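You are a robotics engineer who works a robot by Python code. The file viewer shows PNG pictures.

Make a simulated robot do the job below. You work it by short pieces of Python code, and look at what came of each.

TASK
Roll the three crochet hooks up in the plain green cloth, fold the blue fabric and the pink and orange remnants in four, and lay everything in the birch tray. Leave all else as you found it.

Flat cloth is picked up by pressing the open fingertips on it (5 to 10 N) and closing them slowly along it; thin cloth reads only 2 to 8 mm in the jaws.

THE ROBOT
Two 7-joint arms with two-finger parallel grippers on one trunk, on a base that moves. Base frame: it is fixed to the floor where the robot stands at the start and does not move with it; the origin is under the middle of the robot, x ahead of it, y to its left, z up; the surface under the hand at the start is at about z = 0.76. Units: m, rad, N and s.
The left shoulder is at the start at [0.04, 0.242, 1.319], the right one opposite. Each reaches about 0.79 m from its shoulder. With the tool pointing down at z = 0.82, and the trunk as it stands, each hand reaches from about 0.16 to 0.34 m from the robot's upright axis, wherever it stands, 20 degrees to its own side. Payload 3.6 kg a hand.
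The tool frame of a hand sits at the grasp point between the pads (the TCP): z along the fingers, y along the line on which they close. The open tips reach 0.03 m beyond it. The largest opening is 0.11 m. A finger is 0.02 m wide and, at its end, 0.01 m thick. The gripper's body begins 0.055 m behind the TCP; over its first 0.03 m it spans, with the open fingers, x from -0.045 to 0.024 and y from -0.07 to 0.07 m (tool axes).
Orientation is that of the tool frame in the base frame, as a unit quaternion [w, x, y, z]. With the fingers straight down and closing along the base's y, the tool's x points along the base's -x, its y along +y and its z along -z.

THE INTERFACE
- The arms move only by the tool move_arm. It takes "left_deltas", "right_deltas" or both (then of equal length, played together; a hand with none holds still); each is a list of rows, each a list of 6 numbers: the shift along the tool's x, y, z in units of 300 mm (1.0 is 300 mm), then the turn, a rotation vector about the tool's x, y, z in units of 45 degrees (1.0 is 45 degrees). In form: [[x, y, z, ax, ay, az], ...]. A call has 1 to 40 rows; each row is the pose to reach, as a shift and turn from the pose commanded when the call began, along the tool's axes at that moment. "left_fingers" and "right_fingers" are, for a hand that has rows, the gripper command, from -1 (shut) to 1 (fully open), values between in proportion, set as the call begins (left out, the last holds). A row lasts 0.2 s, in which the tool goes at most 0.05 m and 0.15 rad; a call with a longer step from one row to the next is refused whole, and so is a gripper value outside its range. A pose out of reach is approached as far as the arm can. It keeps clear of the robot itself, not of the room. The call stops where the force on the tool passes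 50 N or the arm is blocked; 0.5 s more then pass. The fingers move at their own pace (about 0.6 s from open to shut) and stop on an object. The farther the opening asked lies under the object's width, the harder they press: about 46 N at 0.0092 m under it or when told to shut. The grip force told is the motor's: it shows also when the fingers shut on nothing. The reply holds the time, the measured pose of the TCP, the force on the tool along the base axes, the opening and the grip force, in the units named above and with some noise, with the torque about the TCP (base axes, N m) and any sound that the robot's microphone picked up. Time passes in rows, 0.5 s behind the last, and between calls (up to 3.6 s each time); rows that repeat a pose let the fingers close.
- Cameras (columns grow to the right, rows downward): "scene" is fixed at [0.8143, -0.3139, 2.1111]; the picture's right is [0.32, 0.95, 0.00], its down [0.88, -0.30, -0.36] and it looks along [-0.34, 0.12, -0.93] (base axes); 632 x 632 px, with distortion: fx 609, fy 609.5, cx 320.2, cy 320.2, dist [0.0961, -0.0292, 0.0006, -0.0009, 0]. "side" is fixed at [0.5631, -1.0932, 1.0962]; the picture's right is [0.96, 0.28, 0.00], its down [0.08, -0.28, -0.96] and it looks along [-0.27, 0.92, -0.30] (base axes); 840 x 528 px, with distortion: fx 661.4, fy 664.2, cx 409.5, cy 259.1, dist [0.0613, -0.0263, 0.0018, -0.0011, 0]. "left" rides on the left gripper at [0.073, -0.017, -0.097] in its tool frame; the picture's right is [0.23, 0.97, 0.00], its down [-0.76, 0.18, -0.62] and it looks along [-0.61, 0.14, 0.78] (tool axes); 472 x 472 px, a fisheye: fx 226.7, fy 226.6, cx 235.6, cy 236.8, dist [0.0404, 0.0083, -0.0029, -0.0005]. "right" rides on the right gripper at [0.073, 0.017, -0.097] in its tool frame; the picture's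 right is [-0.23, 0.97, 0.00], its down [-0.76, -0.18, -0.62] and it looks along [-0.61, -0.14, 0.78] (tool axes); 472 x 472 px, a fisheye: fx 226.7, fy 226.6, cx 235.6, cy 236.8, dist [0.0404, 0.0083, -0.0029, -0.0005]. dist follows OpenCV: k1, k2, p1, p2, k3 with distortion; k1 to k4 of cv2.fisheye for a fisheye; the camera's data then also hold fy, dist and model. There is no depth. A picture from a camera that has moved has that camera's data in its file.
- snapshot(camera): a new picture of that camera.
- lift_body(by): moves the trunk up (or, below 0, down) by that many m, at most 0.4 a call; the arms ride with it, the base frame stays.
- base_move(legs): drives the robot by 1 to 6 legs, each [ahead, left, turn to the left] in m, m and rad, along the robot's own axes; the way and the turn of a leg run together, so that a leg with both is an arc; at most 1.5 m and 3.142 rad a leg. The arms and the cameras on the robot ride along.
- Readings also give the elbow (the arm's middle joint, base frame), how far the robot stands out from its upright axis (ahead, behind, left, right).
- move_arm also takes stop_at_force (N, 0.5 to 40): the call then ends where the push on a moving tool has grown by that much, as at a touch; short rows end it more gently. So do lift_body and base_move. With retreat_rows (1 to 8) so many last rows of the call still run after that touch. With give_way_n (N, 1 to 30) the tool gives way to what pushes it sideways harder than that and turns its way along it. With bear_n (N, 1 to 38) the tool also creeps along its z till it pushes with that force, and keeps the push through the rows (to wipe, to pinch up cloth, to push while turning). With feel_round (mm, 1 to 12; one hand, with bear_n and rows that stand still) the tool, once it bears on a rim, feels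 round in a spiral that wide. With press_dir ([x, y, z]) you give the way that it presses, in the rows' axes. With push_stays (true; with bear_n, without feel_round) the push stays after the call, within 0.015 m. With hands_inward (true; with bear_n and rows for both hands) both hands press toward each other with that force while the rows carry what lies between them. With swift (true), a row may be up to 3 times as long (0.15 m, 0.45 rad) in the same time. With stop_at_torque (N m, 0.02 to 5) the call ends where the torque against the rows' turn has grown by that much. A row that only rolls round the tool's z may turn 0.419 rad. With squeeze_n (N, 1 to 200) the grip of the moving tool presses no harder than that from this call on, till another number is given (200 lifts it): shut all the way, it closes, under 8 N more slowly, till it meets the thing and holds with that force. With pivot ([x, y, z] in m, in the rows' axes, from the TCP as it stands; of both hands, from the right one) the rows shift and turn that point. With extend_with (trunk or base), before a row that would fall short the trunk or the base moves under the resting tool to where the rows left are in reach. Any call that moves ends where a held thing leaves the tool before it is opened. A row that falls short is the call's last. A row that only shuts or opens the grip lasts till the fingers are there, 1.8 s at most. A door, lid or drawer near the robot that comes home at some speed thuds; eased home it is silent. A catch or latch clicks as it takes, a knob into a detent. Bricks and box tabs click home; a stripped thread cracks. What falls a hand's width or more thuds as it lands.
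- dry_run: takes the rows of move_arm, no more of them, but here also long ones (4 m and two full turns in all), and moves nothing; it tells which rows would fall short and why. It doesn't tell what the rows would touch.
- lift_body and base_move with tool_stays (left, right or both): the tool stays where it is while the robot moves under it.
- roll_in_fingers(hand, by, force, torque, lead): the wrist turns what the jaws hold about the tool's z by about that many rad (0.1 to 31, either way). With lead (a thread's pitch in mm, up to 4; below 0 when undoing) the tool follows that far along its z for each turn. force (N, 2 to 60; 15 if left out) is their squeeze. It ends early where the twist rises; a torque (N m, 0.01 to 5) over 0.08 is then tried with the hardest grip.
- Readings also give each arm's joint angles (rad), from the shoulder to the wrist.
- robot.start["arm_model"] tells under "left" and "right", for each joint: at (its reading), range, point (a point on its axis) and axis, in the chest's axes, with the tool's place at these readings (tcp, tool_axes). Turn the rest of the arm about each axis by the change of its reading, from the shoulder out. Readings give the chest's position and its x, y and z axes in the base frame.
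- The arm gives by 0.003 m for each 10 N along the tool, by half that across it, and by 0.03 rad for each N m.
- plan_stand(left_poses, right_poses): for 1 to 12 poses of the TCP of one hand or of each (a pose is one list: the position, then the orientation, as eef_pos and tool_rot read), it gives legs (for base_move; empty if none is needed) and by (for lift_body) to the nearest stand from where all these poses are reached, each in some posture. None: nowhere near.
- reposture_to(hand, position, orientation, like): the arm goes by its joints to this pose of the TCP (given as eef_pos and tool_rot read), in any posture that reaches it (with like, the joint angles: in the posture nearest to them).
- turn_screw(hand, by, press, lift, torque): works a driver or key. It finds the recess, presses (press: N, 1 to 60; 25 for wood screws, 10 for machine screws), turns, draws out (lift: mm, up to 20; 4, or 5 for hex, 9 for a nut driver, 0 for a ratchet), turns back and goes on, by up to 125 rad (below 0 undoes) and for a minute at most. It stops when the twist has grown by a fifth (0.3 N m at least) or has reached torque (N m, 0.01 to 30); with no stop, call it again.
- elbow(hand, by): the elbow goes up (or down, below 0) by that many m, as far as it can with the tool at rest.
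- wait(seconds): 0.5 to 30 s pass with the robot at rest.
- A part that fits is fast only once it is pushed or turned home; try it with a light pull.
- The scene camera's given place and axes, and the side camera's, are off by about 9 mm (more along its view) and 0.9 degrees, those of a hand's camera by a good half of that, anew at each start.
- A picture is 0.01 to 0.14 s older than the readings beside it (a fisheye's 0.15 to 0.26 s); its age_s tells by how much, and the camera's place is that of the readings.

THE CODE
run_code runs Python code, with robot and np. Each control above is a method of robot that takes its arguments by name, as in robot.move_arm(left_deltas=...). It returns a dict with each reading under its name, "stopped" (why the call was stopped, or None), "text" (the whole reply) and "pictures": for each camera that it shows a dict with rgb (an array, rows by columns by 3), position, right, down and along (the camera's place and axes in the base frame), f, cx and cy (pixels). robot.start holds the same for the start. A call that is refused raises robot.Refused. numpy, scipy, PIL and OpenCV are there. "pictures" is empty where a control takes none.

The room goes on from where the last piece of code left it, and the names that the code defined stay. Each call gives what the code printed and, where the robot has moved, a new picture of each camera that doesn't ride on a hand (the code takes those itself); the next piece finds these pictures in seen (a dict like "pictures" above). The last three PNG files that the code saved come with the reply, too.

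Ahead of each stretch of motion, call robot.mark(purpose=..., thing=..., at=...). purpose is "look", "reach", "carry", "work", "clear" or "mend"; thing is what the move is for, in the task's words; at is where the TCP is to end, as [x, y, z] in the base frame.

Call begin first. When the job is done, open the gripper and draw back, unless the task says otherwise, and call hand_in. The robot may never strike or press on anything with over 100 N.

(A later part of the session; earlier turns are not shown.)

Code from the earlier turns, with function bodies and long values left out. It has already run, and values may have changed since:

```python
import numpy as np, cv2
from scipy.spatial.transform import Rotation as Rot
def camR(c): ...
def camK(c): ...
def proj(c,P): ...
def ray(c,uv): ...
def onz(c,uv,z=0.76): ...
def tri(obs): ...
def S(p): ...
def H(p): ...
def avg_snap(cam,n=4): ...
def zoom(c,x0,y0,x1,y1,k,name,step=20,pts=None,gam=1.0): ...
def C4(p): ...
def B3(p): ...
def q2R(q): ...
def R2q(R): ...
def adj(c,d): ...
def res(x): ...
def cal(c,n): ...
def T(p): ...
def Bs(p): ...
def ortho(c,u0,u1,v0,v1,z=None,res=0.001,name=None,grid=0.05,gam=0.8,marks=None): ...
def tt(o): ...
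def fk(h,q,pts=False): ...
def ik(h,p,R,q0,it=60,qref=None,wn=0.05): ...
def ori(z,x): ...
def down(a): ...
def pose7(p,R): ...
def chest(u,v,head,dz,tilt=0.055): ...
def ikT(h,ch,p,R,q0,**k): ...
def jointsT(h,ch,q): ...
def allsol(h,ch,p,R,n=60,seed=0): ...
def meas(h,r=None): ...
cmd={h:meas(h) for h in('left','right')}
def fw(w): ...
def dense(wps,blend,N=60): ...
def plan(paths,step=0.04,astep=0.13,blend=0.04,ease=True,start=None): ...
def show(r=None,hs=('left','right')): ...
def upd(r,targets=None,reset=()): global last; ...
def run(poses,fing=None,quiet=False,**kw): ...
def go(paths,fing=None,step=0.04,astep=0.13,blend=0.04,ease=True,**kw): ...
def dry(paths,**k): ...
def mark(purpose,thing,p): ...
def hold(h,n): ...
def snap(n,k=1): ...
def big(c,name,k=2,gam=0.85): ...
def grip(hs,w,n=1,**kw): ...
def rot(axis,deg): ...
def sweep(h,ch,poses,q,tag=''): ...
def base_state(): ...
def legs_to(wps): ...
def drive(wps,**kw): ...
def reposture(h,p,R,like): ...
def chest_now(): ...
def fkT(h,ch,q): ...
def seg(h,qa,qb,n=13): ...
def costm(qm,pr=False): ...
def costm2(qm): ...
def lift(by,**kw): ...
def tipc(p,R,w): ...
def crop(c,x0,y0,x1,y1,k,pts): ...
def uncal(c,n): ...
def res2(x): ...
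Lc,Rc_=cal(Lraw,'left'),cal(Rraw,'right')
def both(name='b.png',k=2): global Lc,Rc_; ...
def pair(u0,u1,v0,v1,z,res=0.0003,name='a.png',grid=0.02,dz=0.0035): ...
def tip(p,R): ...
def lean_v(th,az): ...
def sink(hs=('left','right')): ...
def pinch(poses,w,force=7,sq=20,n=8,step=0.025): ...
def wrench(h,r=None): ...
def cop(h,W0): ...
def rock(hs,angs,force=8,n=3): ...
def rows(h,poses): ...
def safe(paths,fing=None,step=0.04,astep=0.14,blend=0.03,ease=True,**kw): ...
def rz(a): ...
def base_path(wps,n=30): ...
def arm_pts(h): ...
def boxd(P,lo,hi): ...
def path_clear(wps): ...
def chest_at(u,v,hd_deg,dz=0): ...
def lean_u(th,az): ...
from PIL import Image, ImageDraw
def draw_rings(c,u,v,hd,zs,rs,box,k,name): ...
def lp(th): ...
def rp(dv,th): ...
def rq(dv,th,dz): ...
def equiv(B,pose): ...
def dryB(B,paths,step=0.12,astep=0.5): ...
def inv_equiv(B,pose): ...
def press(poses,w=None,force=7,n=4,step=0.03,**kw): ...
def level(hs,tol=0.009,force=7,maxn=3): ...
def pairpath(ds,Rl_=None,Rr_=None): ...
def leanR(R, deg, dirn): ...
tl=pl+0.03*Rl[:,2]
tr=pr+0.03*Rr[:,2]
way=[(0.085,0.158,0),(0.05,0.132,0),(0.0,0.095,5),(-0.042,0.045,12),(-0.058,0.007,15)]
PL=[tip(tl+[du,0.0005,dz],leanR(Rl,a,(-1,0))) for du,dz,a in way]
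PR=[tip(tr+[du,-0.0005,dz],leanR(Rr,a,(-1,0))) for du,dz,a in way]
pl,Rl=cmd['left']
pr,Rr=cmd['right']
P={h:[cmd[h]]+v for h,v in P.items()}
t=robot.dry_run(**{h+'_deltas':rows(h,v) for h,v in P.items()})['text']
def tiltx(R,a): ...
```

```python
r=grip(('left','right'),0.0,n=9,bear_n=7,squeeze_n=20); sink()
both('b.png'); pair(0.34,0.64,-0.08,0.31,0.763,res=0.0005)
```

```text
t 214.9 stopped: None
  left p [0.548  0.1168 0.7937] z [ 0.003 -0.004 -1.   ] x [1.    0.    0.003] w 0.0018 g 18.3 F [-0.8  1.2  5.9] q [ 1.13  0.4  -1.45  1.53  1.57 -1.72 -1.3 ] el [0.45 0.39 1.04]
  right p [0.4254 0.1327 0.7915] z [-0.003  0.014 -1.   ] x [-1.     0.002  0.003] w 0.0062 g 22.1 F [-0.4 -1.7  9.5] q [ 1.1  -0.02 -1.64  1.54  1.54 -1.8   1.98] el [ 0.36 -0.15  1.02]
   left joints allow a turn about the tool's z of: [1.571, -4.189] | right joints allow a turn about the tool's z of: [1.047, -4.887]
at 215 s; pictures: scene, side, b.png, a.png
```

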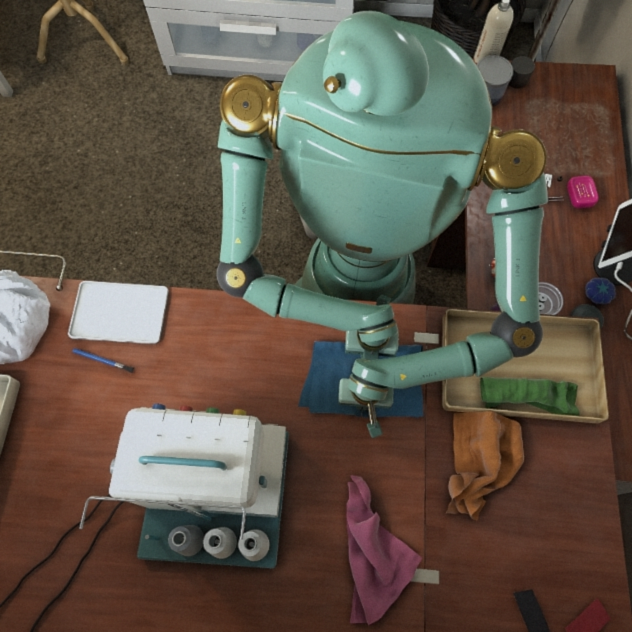

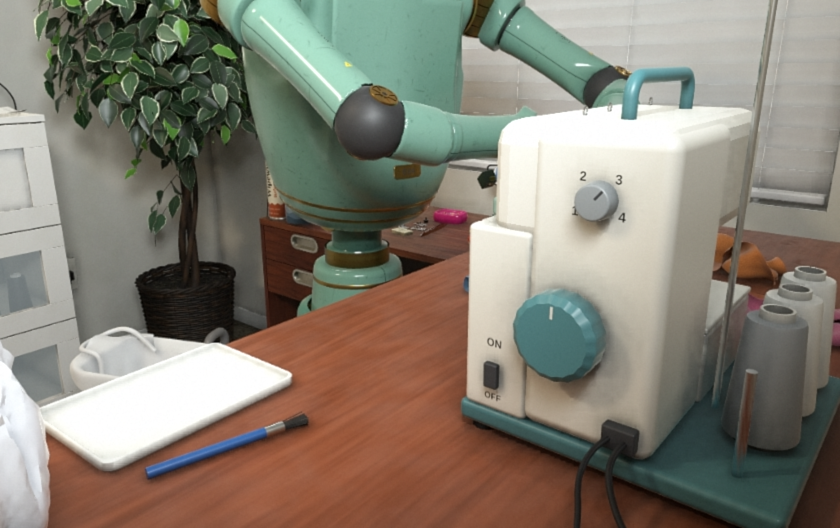

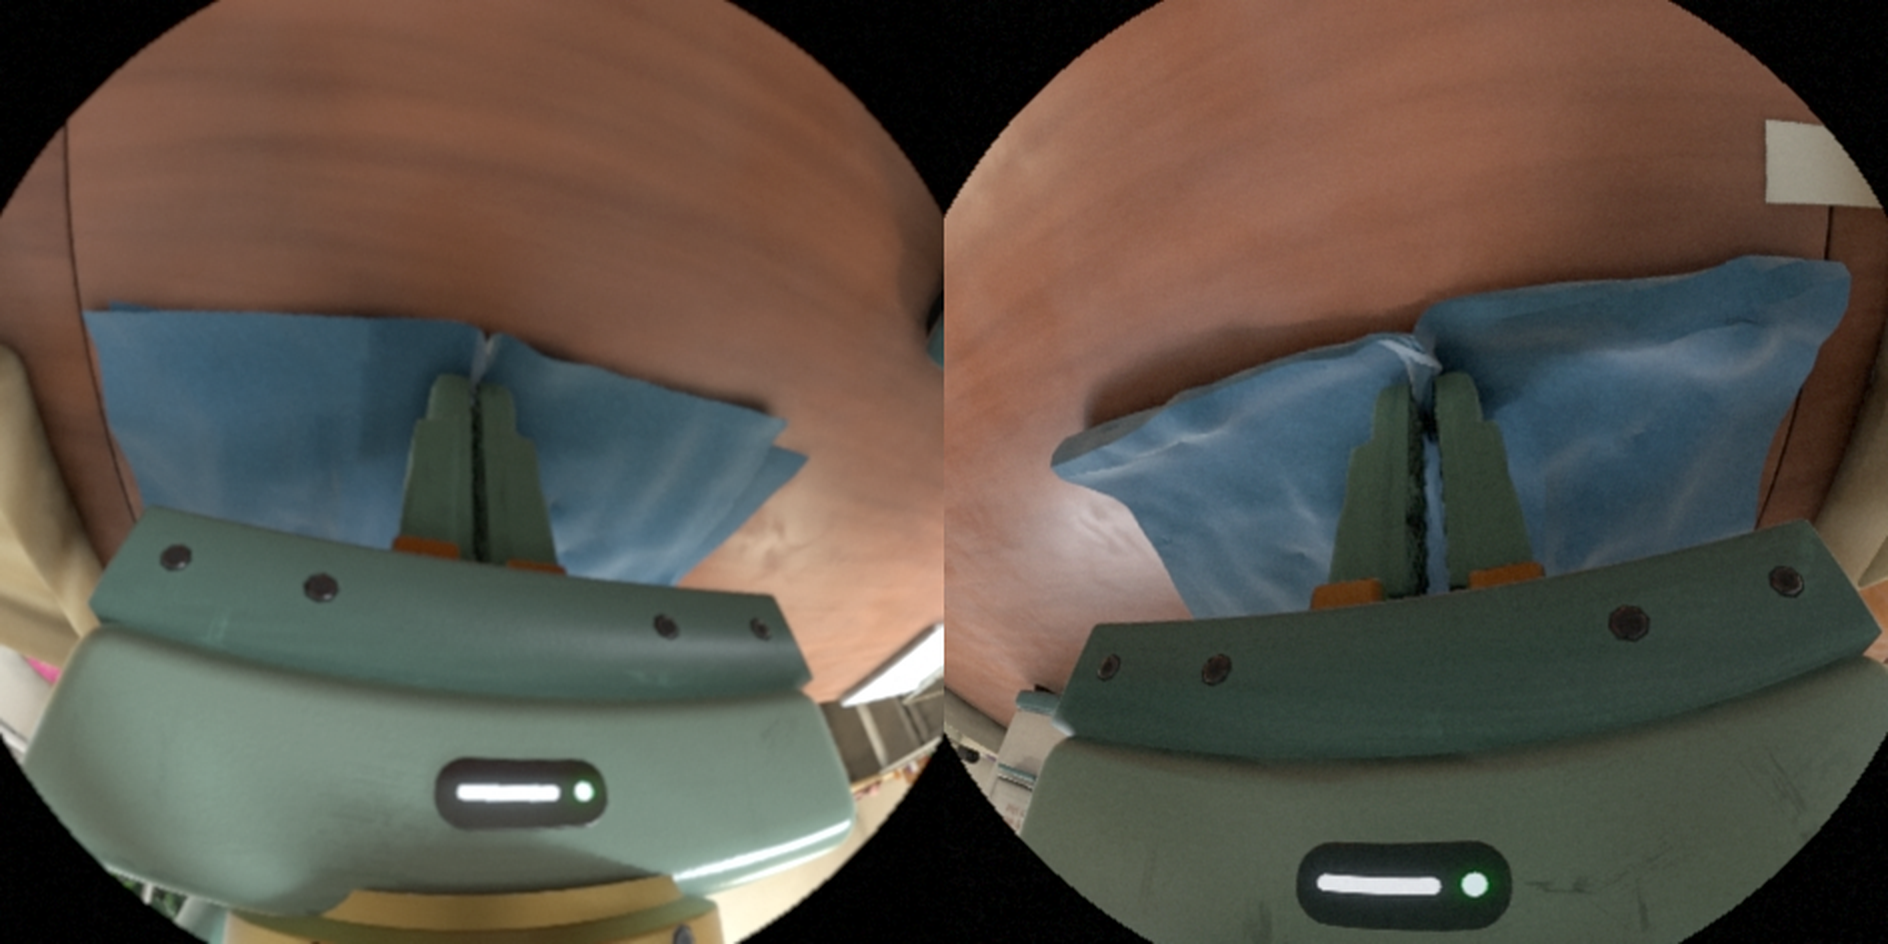

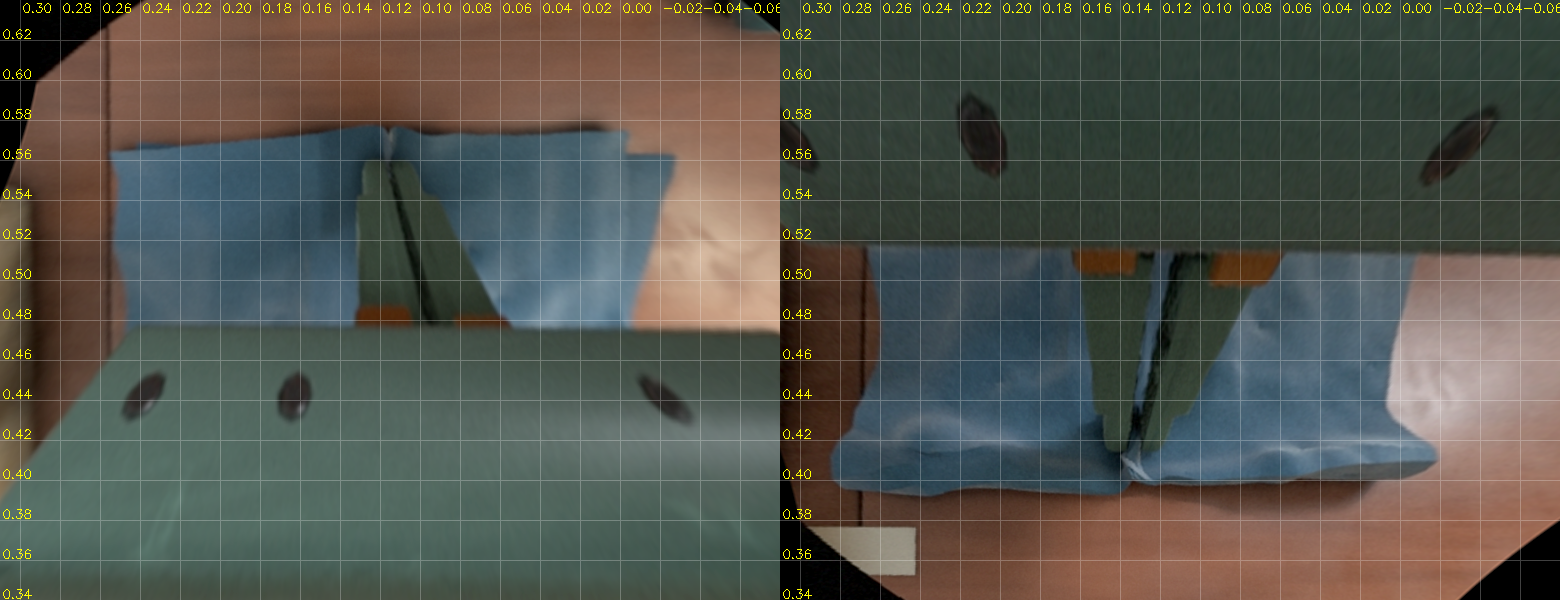

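```python
pl,Rl=cmd['left']; pr,Rr=cmd['right']
mark('work','blue fabric',pr+[0,0,0.034])
r=safe(pairpath([(0,0,0.034)]),step=0.014)
both('b.png'); zoom(Lc,120,100,380,300,4,'a.png',gam=0.7)
```

```text
t 216.0 stopped: None
  left p [0.548  0.1172 0.8247] z [ 0.003 -0.005 -1.   ] x [1.    0.    0.003] w 0.0018 g 18.1 F [-0.4  0.   0.3] q [ 1.19  0.42 -1.45  1.6   1.65 -1.79 -1.23] el [0.46 0.39 1.05]
  right p [0.4252 0.1325 0.8223] z [-0.005  0.013 -1.   ] x [-1.     0.002  0.005] w 0.006 g 21.5 F [0.6 0.4 0.2] q [ 1.17 -0.01 -1.62  1.61  1.63 -1.86  2.05] el [ 0.37 -0.15  1.03]
   left joints allow a turn about the tool's z of: [1.745, -4.189] | right joints allow a turn about the tool's z of: [0.873, -5.061]
at 216 s; pictures: scene, side, b.png, a.png
```

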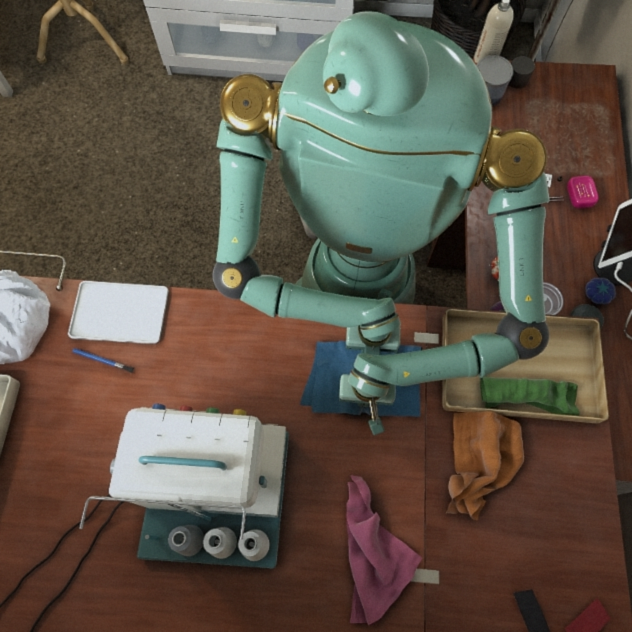

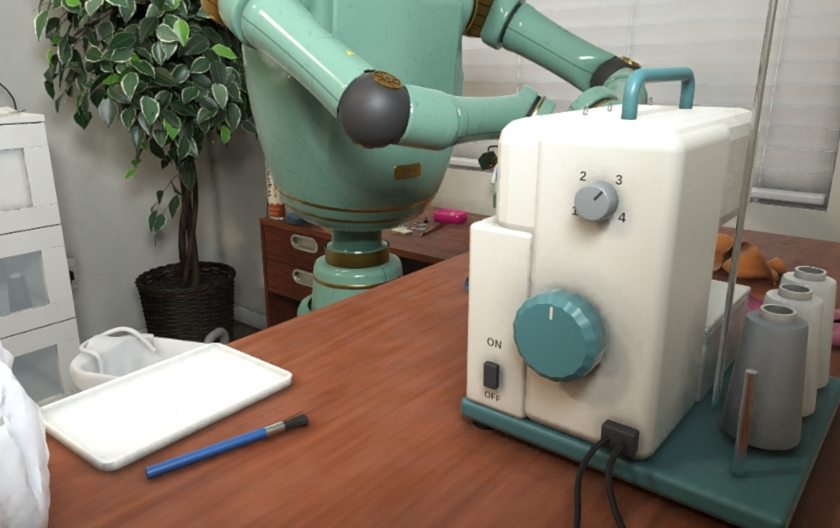

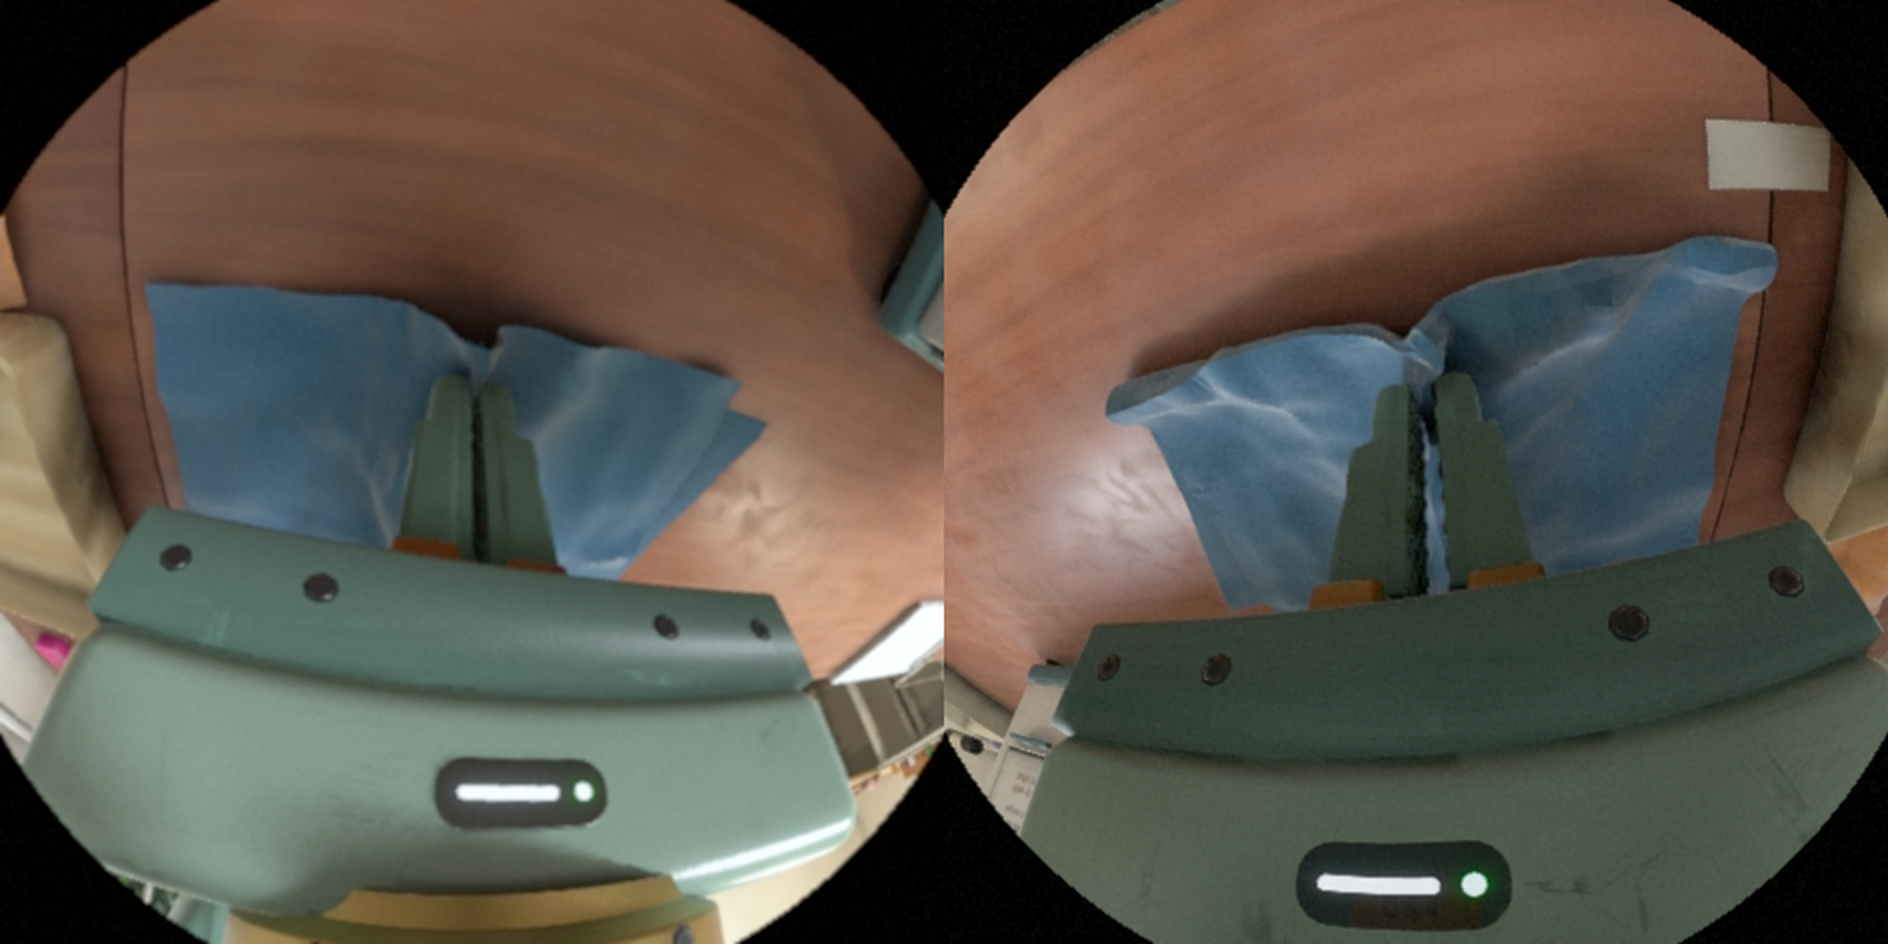

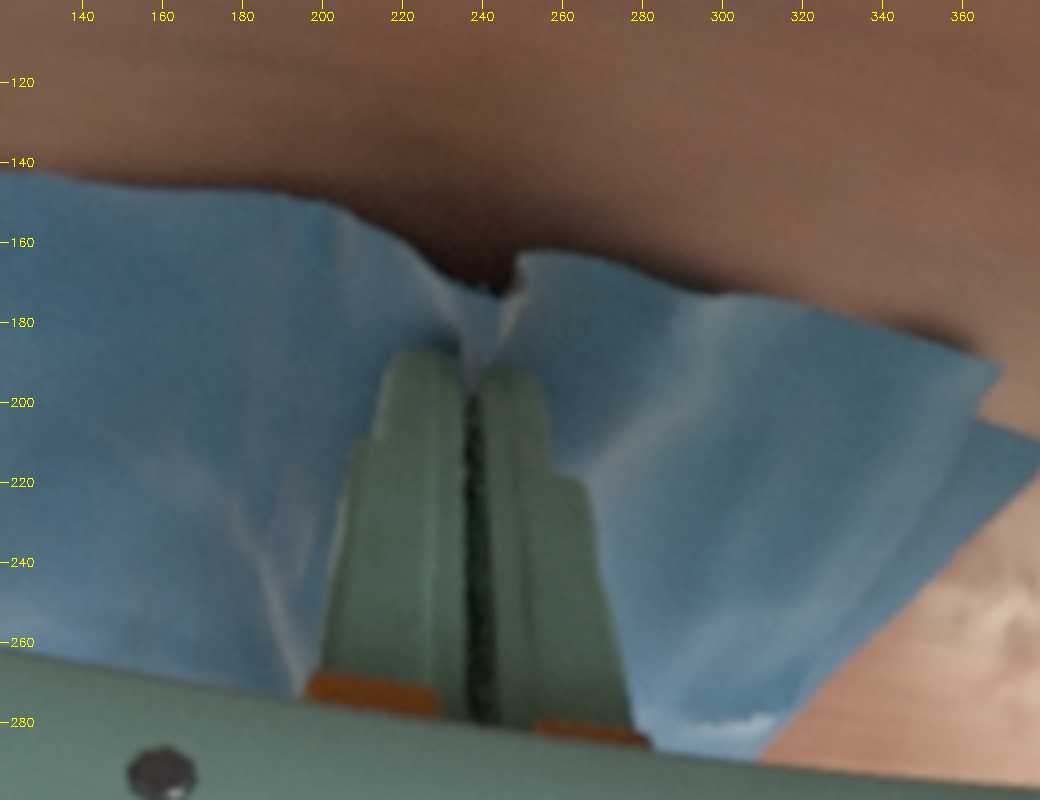

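```python
a1=ortho(Lc,0.42,0.62,-0.06,0.29,z=0.7655,res=0.0004,grid=0.02)
mark('work','blue fabric',pr+[0,0,0.064])
r=safe(pairpath([(0,0,0.064)]),step=0.014)
both('b.png'); a2=ortho(Lc,0.42,0.62,-0.06,0.29,z=0.7655,res=0.0004,grid=0.02); Image.fromarray(np.vstack([a1,a2])).save('a.png')
```

```text
t 217.4 stopped: None
  left p [0.5482 0.1168 0.8551] z [ 0.001 -0.006 -1.   ] x [1.    0.    0.001] w 0.0018 g 18.2 F [-0.9 -0.1  0.1] q [ 1.25  0.44 -1.45  1.66  1.74 -1.85 -1.18] el [0.47 0.39 1.07]
  right p [0.4252 0.1319 0.853 ] z [-0.005  0.013 -1.   ] x [-1.    -0.     0.005] w 0.006 g 21.6 F [1.  0.2 0.1] q [ 1.24 -0.01 -1.61  1.66  1.72 -1.91  2.12] el [ 0.38 -0.16  1.05]
   left joints allow a turn about the tool's z of: [1.745, -4.189] | right joints allow a turn about the tool's z of: [0.873, -5.061]
at 217 s; pictures: scene, side, b.png, a.png
```

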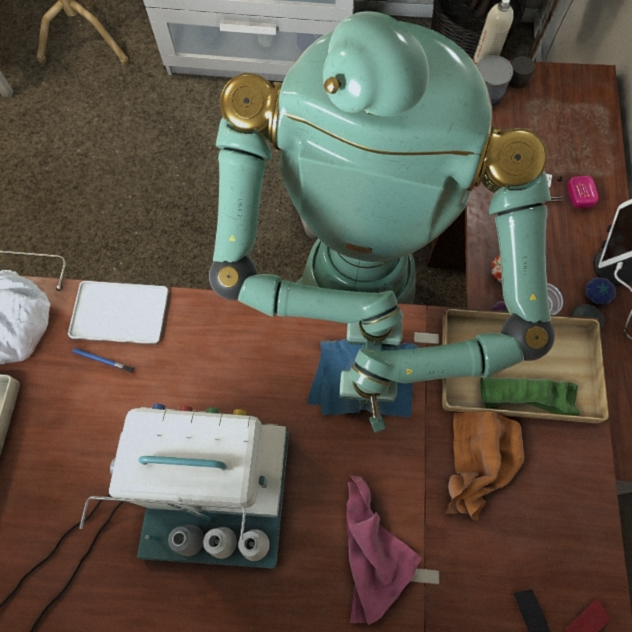

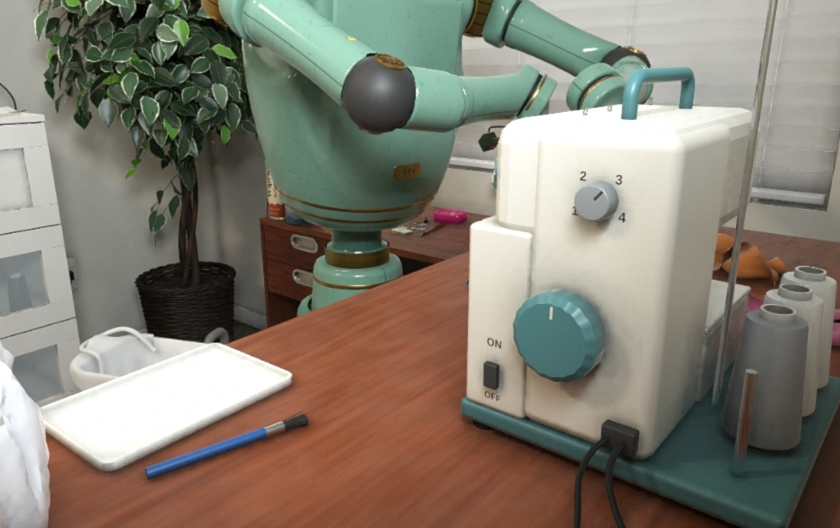

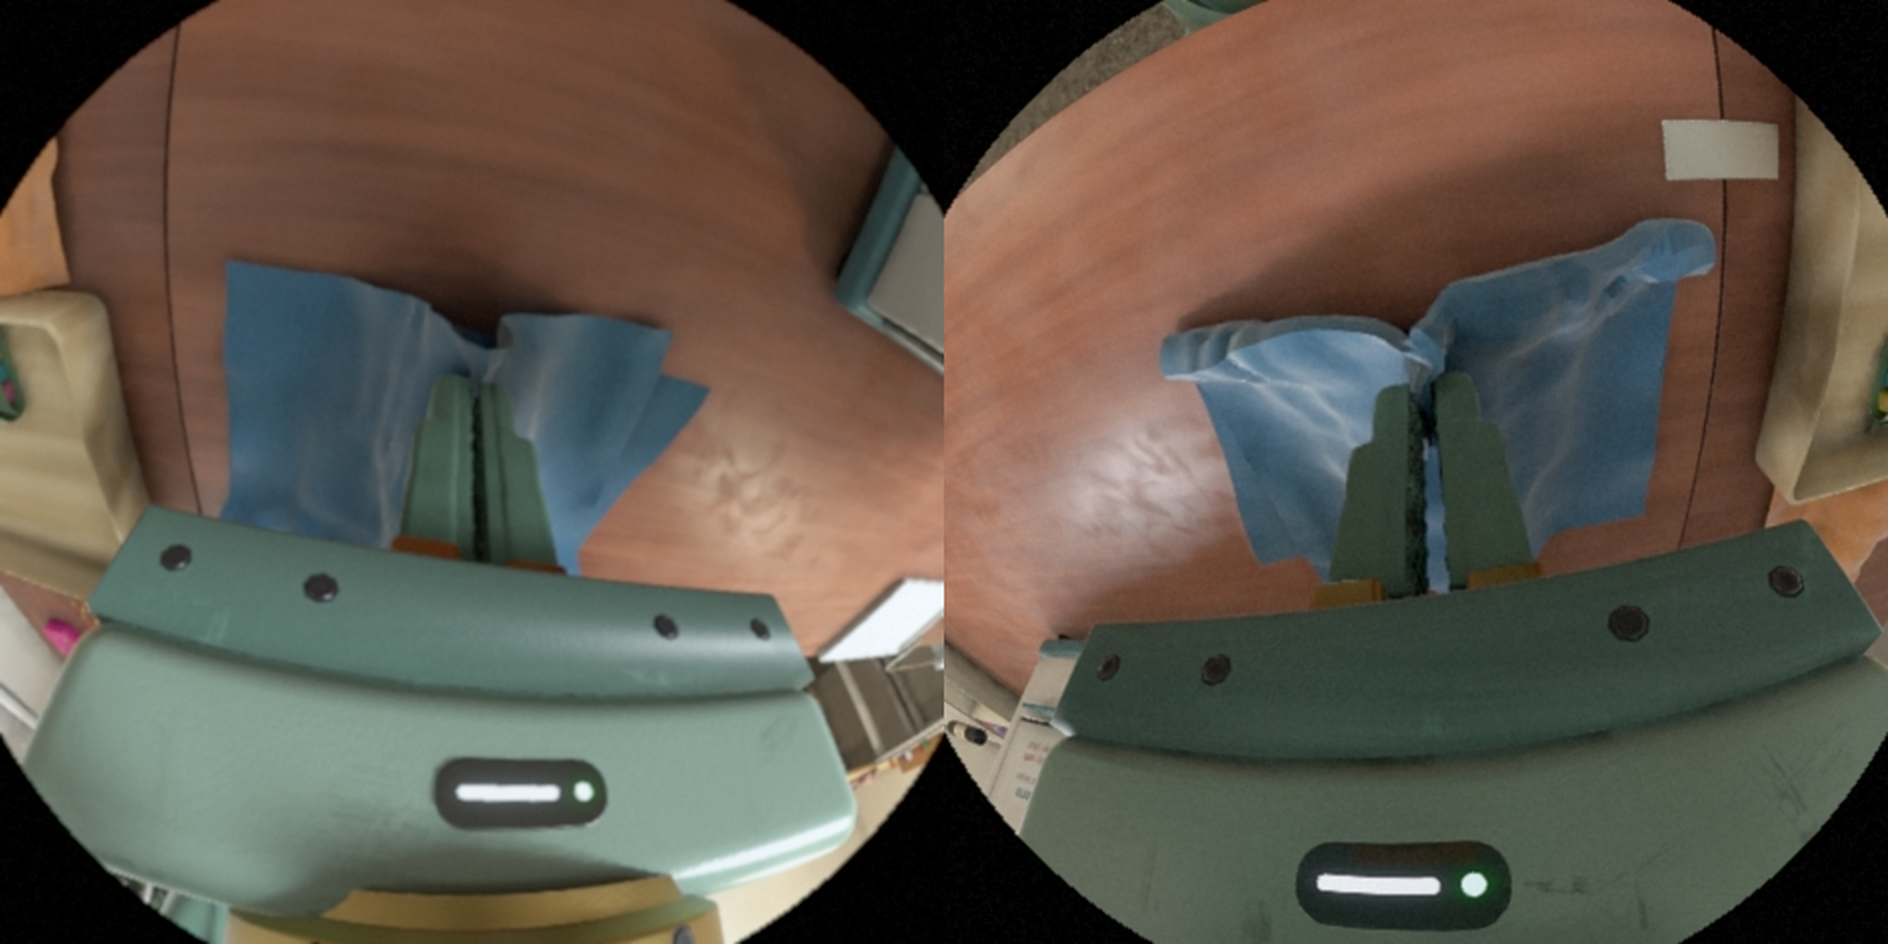

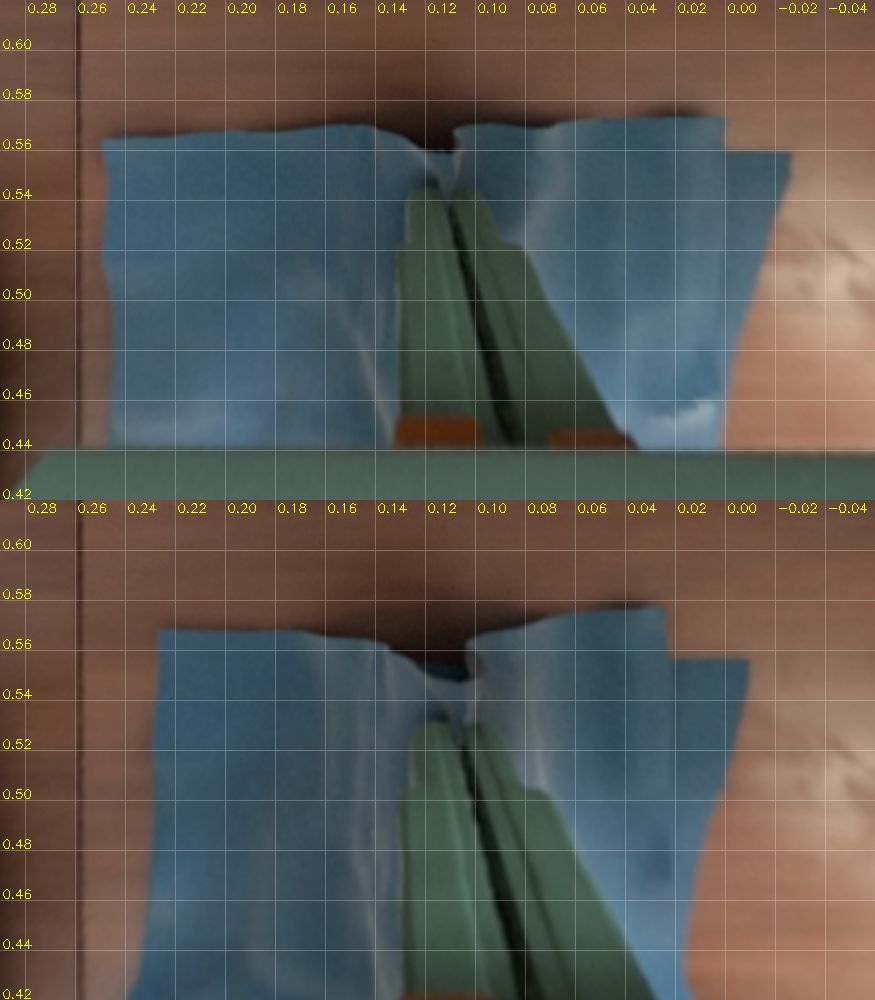

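```python
mark('mend','blue fabric',pr+[0.007,0,0.104])
r=safe({'right':[(pr+[0.002,0,0.085],Rr),(pr+[0.007,0,0.104],Rr)]},step=0.014)
both('b.png'); a3=ortho(Lc,0.42,0.62,-0.06,0.29,z=0.7655,res=0.0004,grid=0.02); Image.fromarray(np.vstack([a2,a3])).save('a.png')
```

```text
t 218.6 stopped: None
  right p [0.4334 0.1325 0.8922] z [-0.002  0.01  -1.   ] x [-1.    -0.     0.002] w 0.006 g 22.2 F [ 4.1 -0.3 -2.3] q [ 1.33 -0.01 -1.58  1.69  1.84 -1.95  2.16] el [ 0.39 -0.16  1.08]
   right joints allow a turn about the tool's z of: [0.873, -2.793]
at 219 s; pictures: scene, side, b.png, a.png
```

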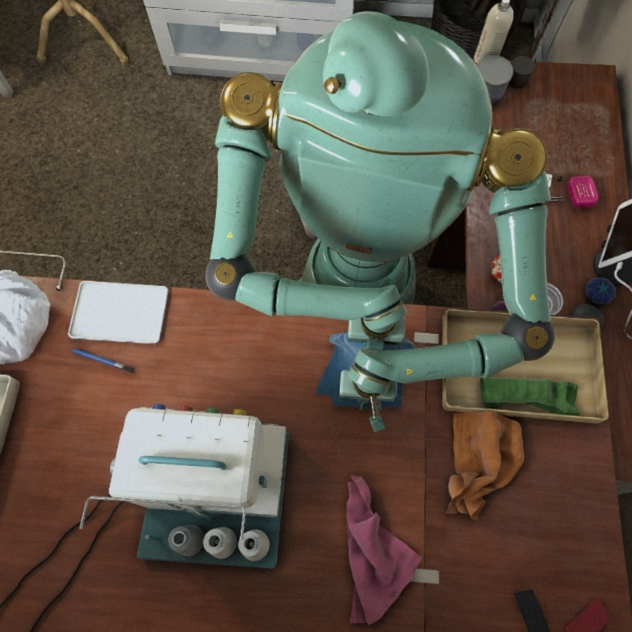

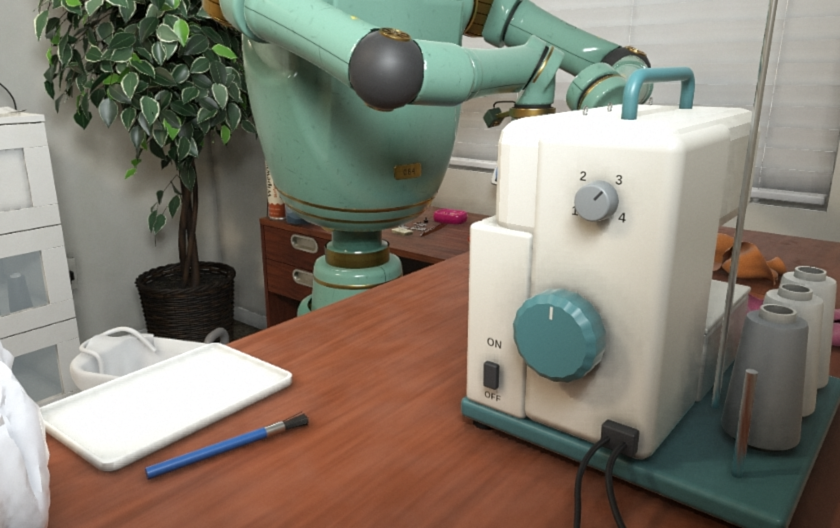

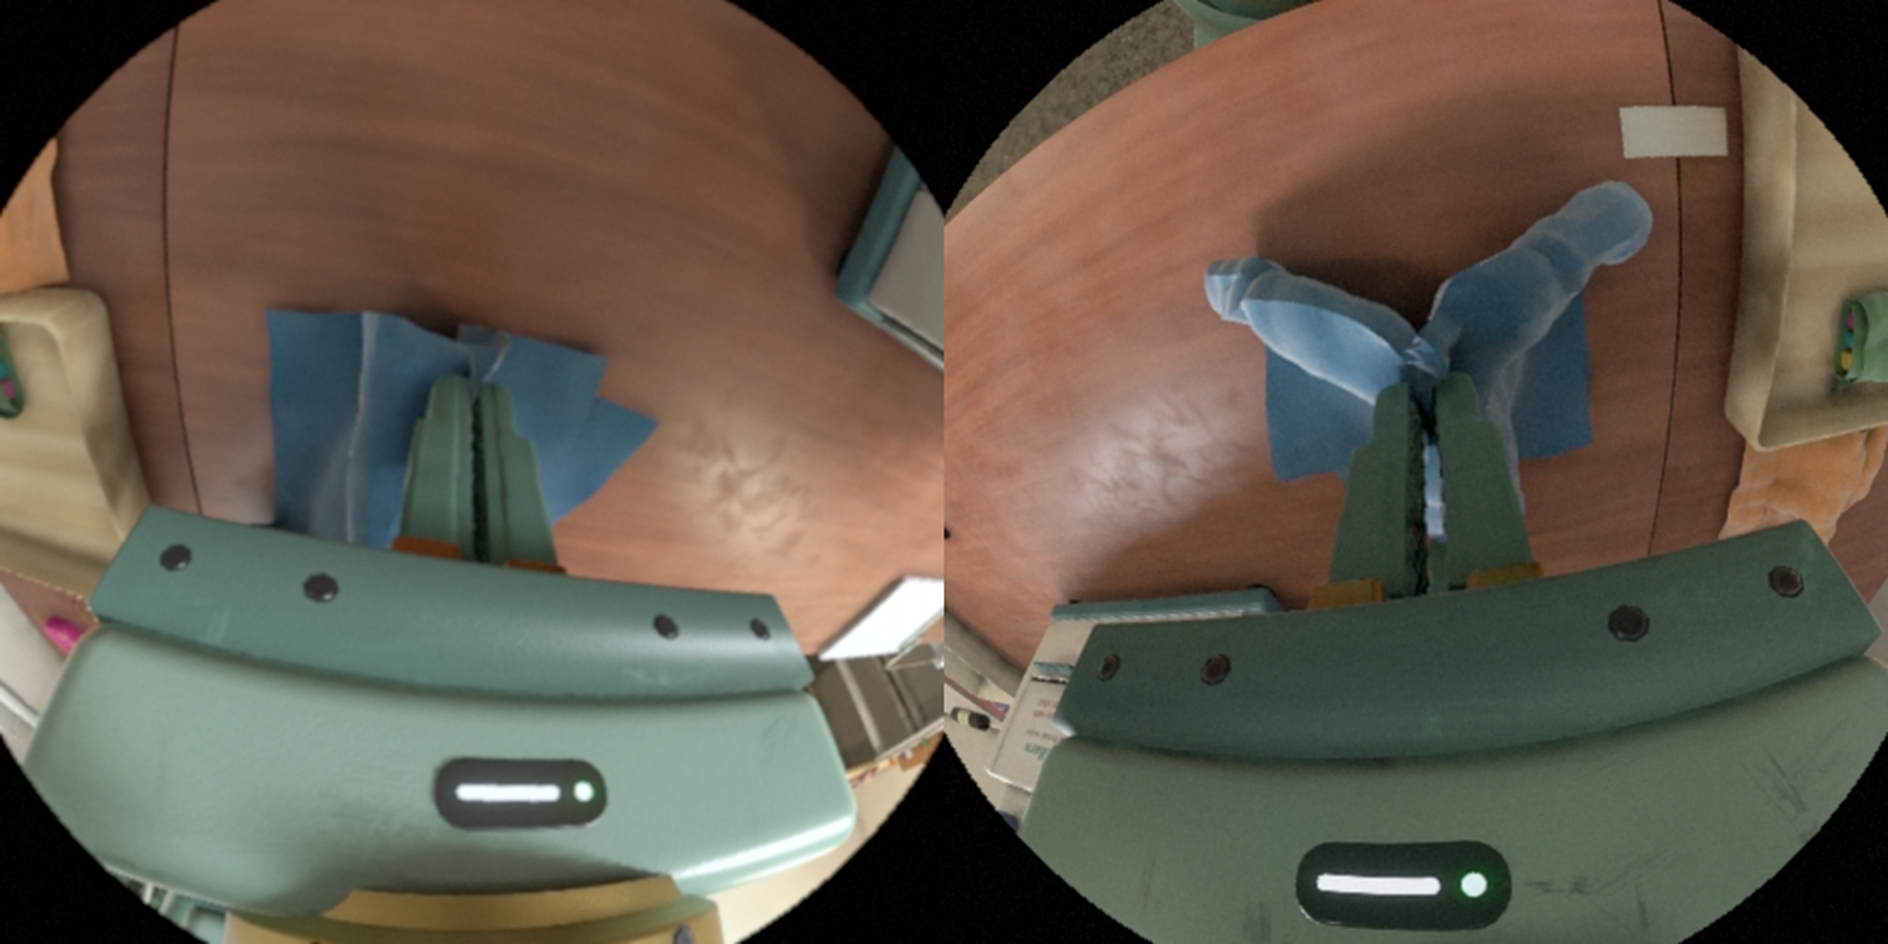

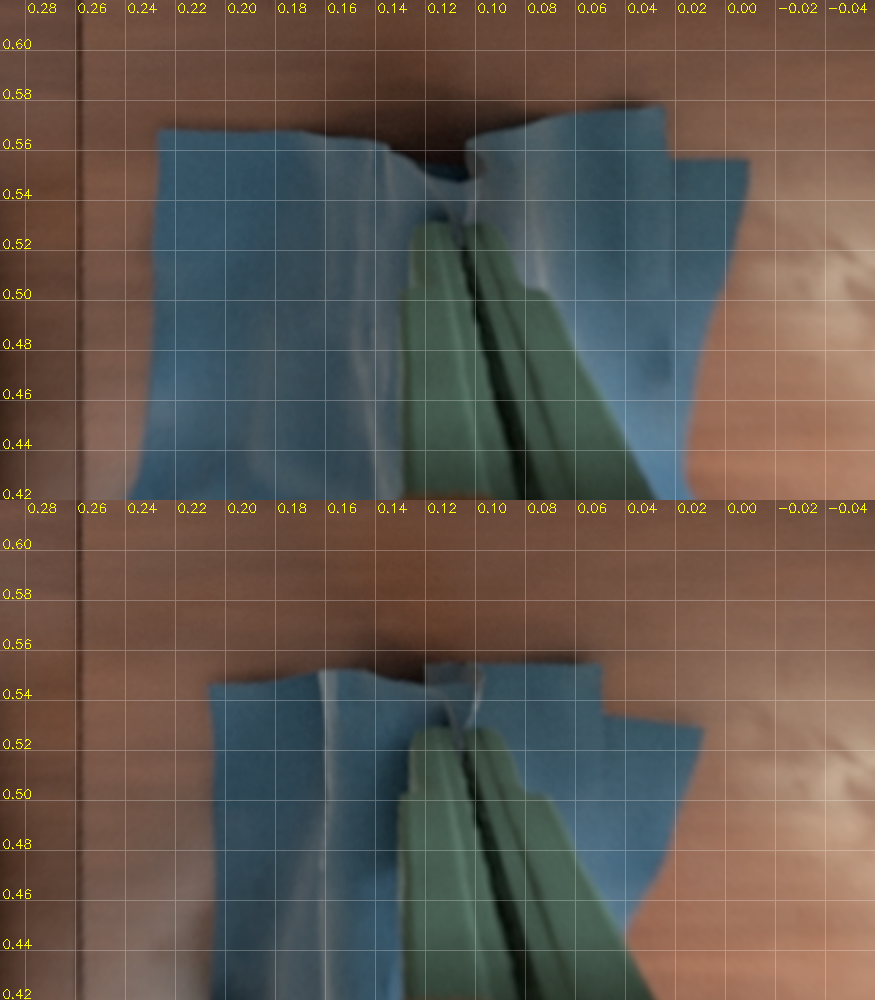

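```python
pl2,Rl2=cmd['left']; pr2,Rr2=cmd['right']
mark('mend','blue fabric',pl2+[0,0,-0.014])
P={'left':[(pl2+[0,0,dz],Rl2) for dz in (0,-0.004,-0.010,-0.014)],'right':[(pr2+[du,0,dz],Rr2) for du,dz in ((0.001,0),(0.001,0.002),(0.001,0.005),(0.001,0.008))]}
t=robot.dry_run(**{h+'_deltas':rows(h,v) for h,v in P.items()})['text']; print(t[:400])
if 'every row' in t:
    run(P,{'left':0.044})
    both('b.png'); zoom(Lc,120,100,380,300,4,'a.png',gam=0.7)
```

```text
every row is in reach
t 220.5 stopped: None
  left p [0.5485 0.117  0.8408] z [ 0.003 -0.004 -1.   ] x [1.    0.    0.003] w 0.0444 g 0.0 F [-0.1 -0.2  0.4] q [ 1.22  0.43 -1.45  1.63  1.7  -1.82 -1.2 ] el [0.46 0.39 1.06]
  right p [0.434  0.1329 0.9005] z [-0.004  0.009 -1.   ] x [-1.    -0.     0.004] w 0.006 g 21.8 F [0.2 0.2 0.2] q [ 1.35 -0.02 -1.58  1.7   1.86 -1.96  2.17] el [ 0.4  -0.16  1.09]
   left joints allow a turn about the tool's z of: [1.745, -4.189] | right joints allow a turn about the tool's z of: [0.873, -2.618]
at 221 s; pictures: scene, side, b.png, a.png
```

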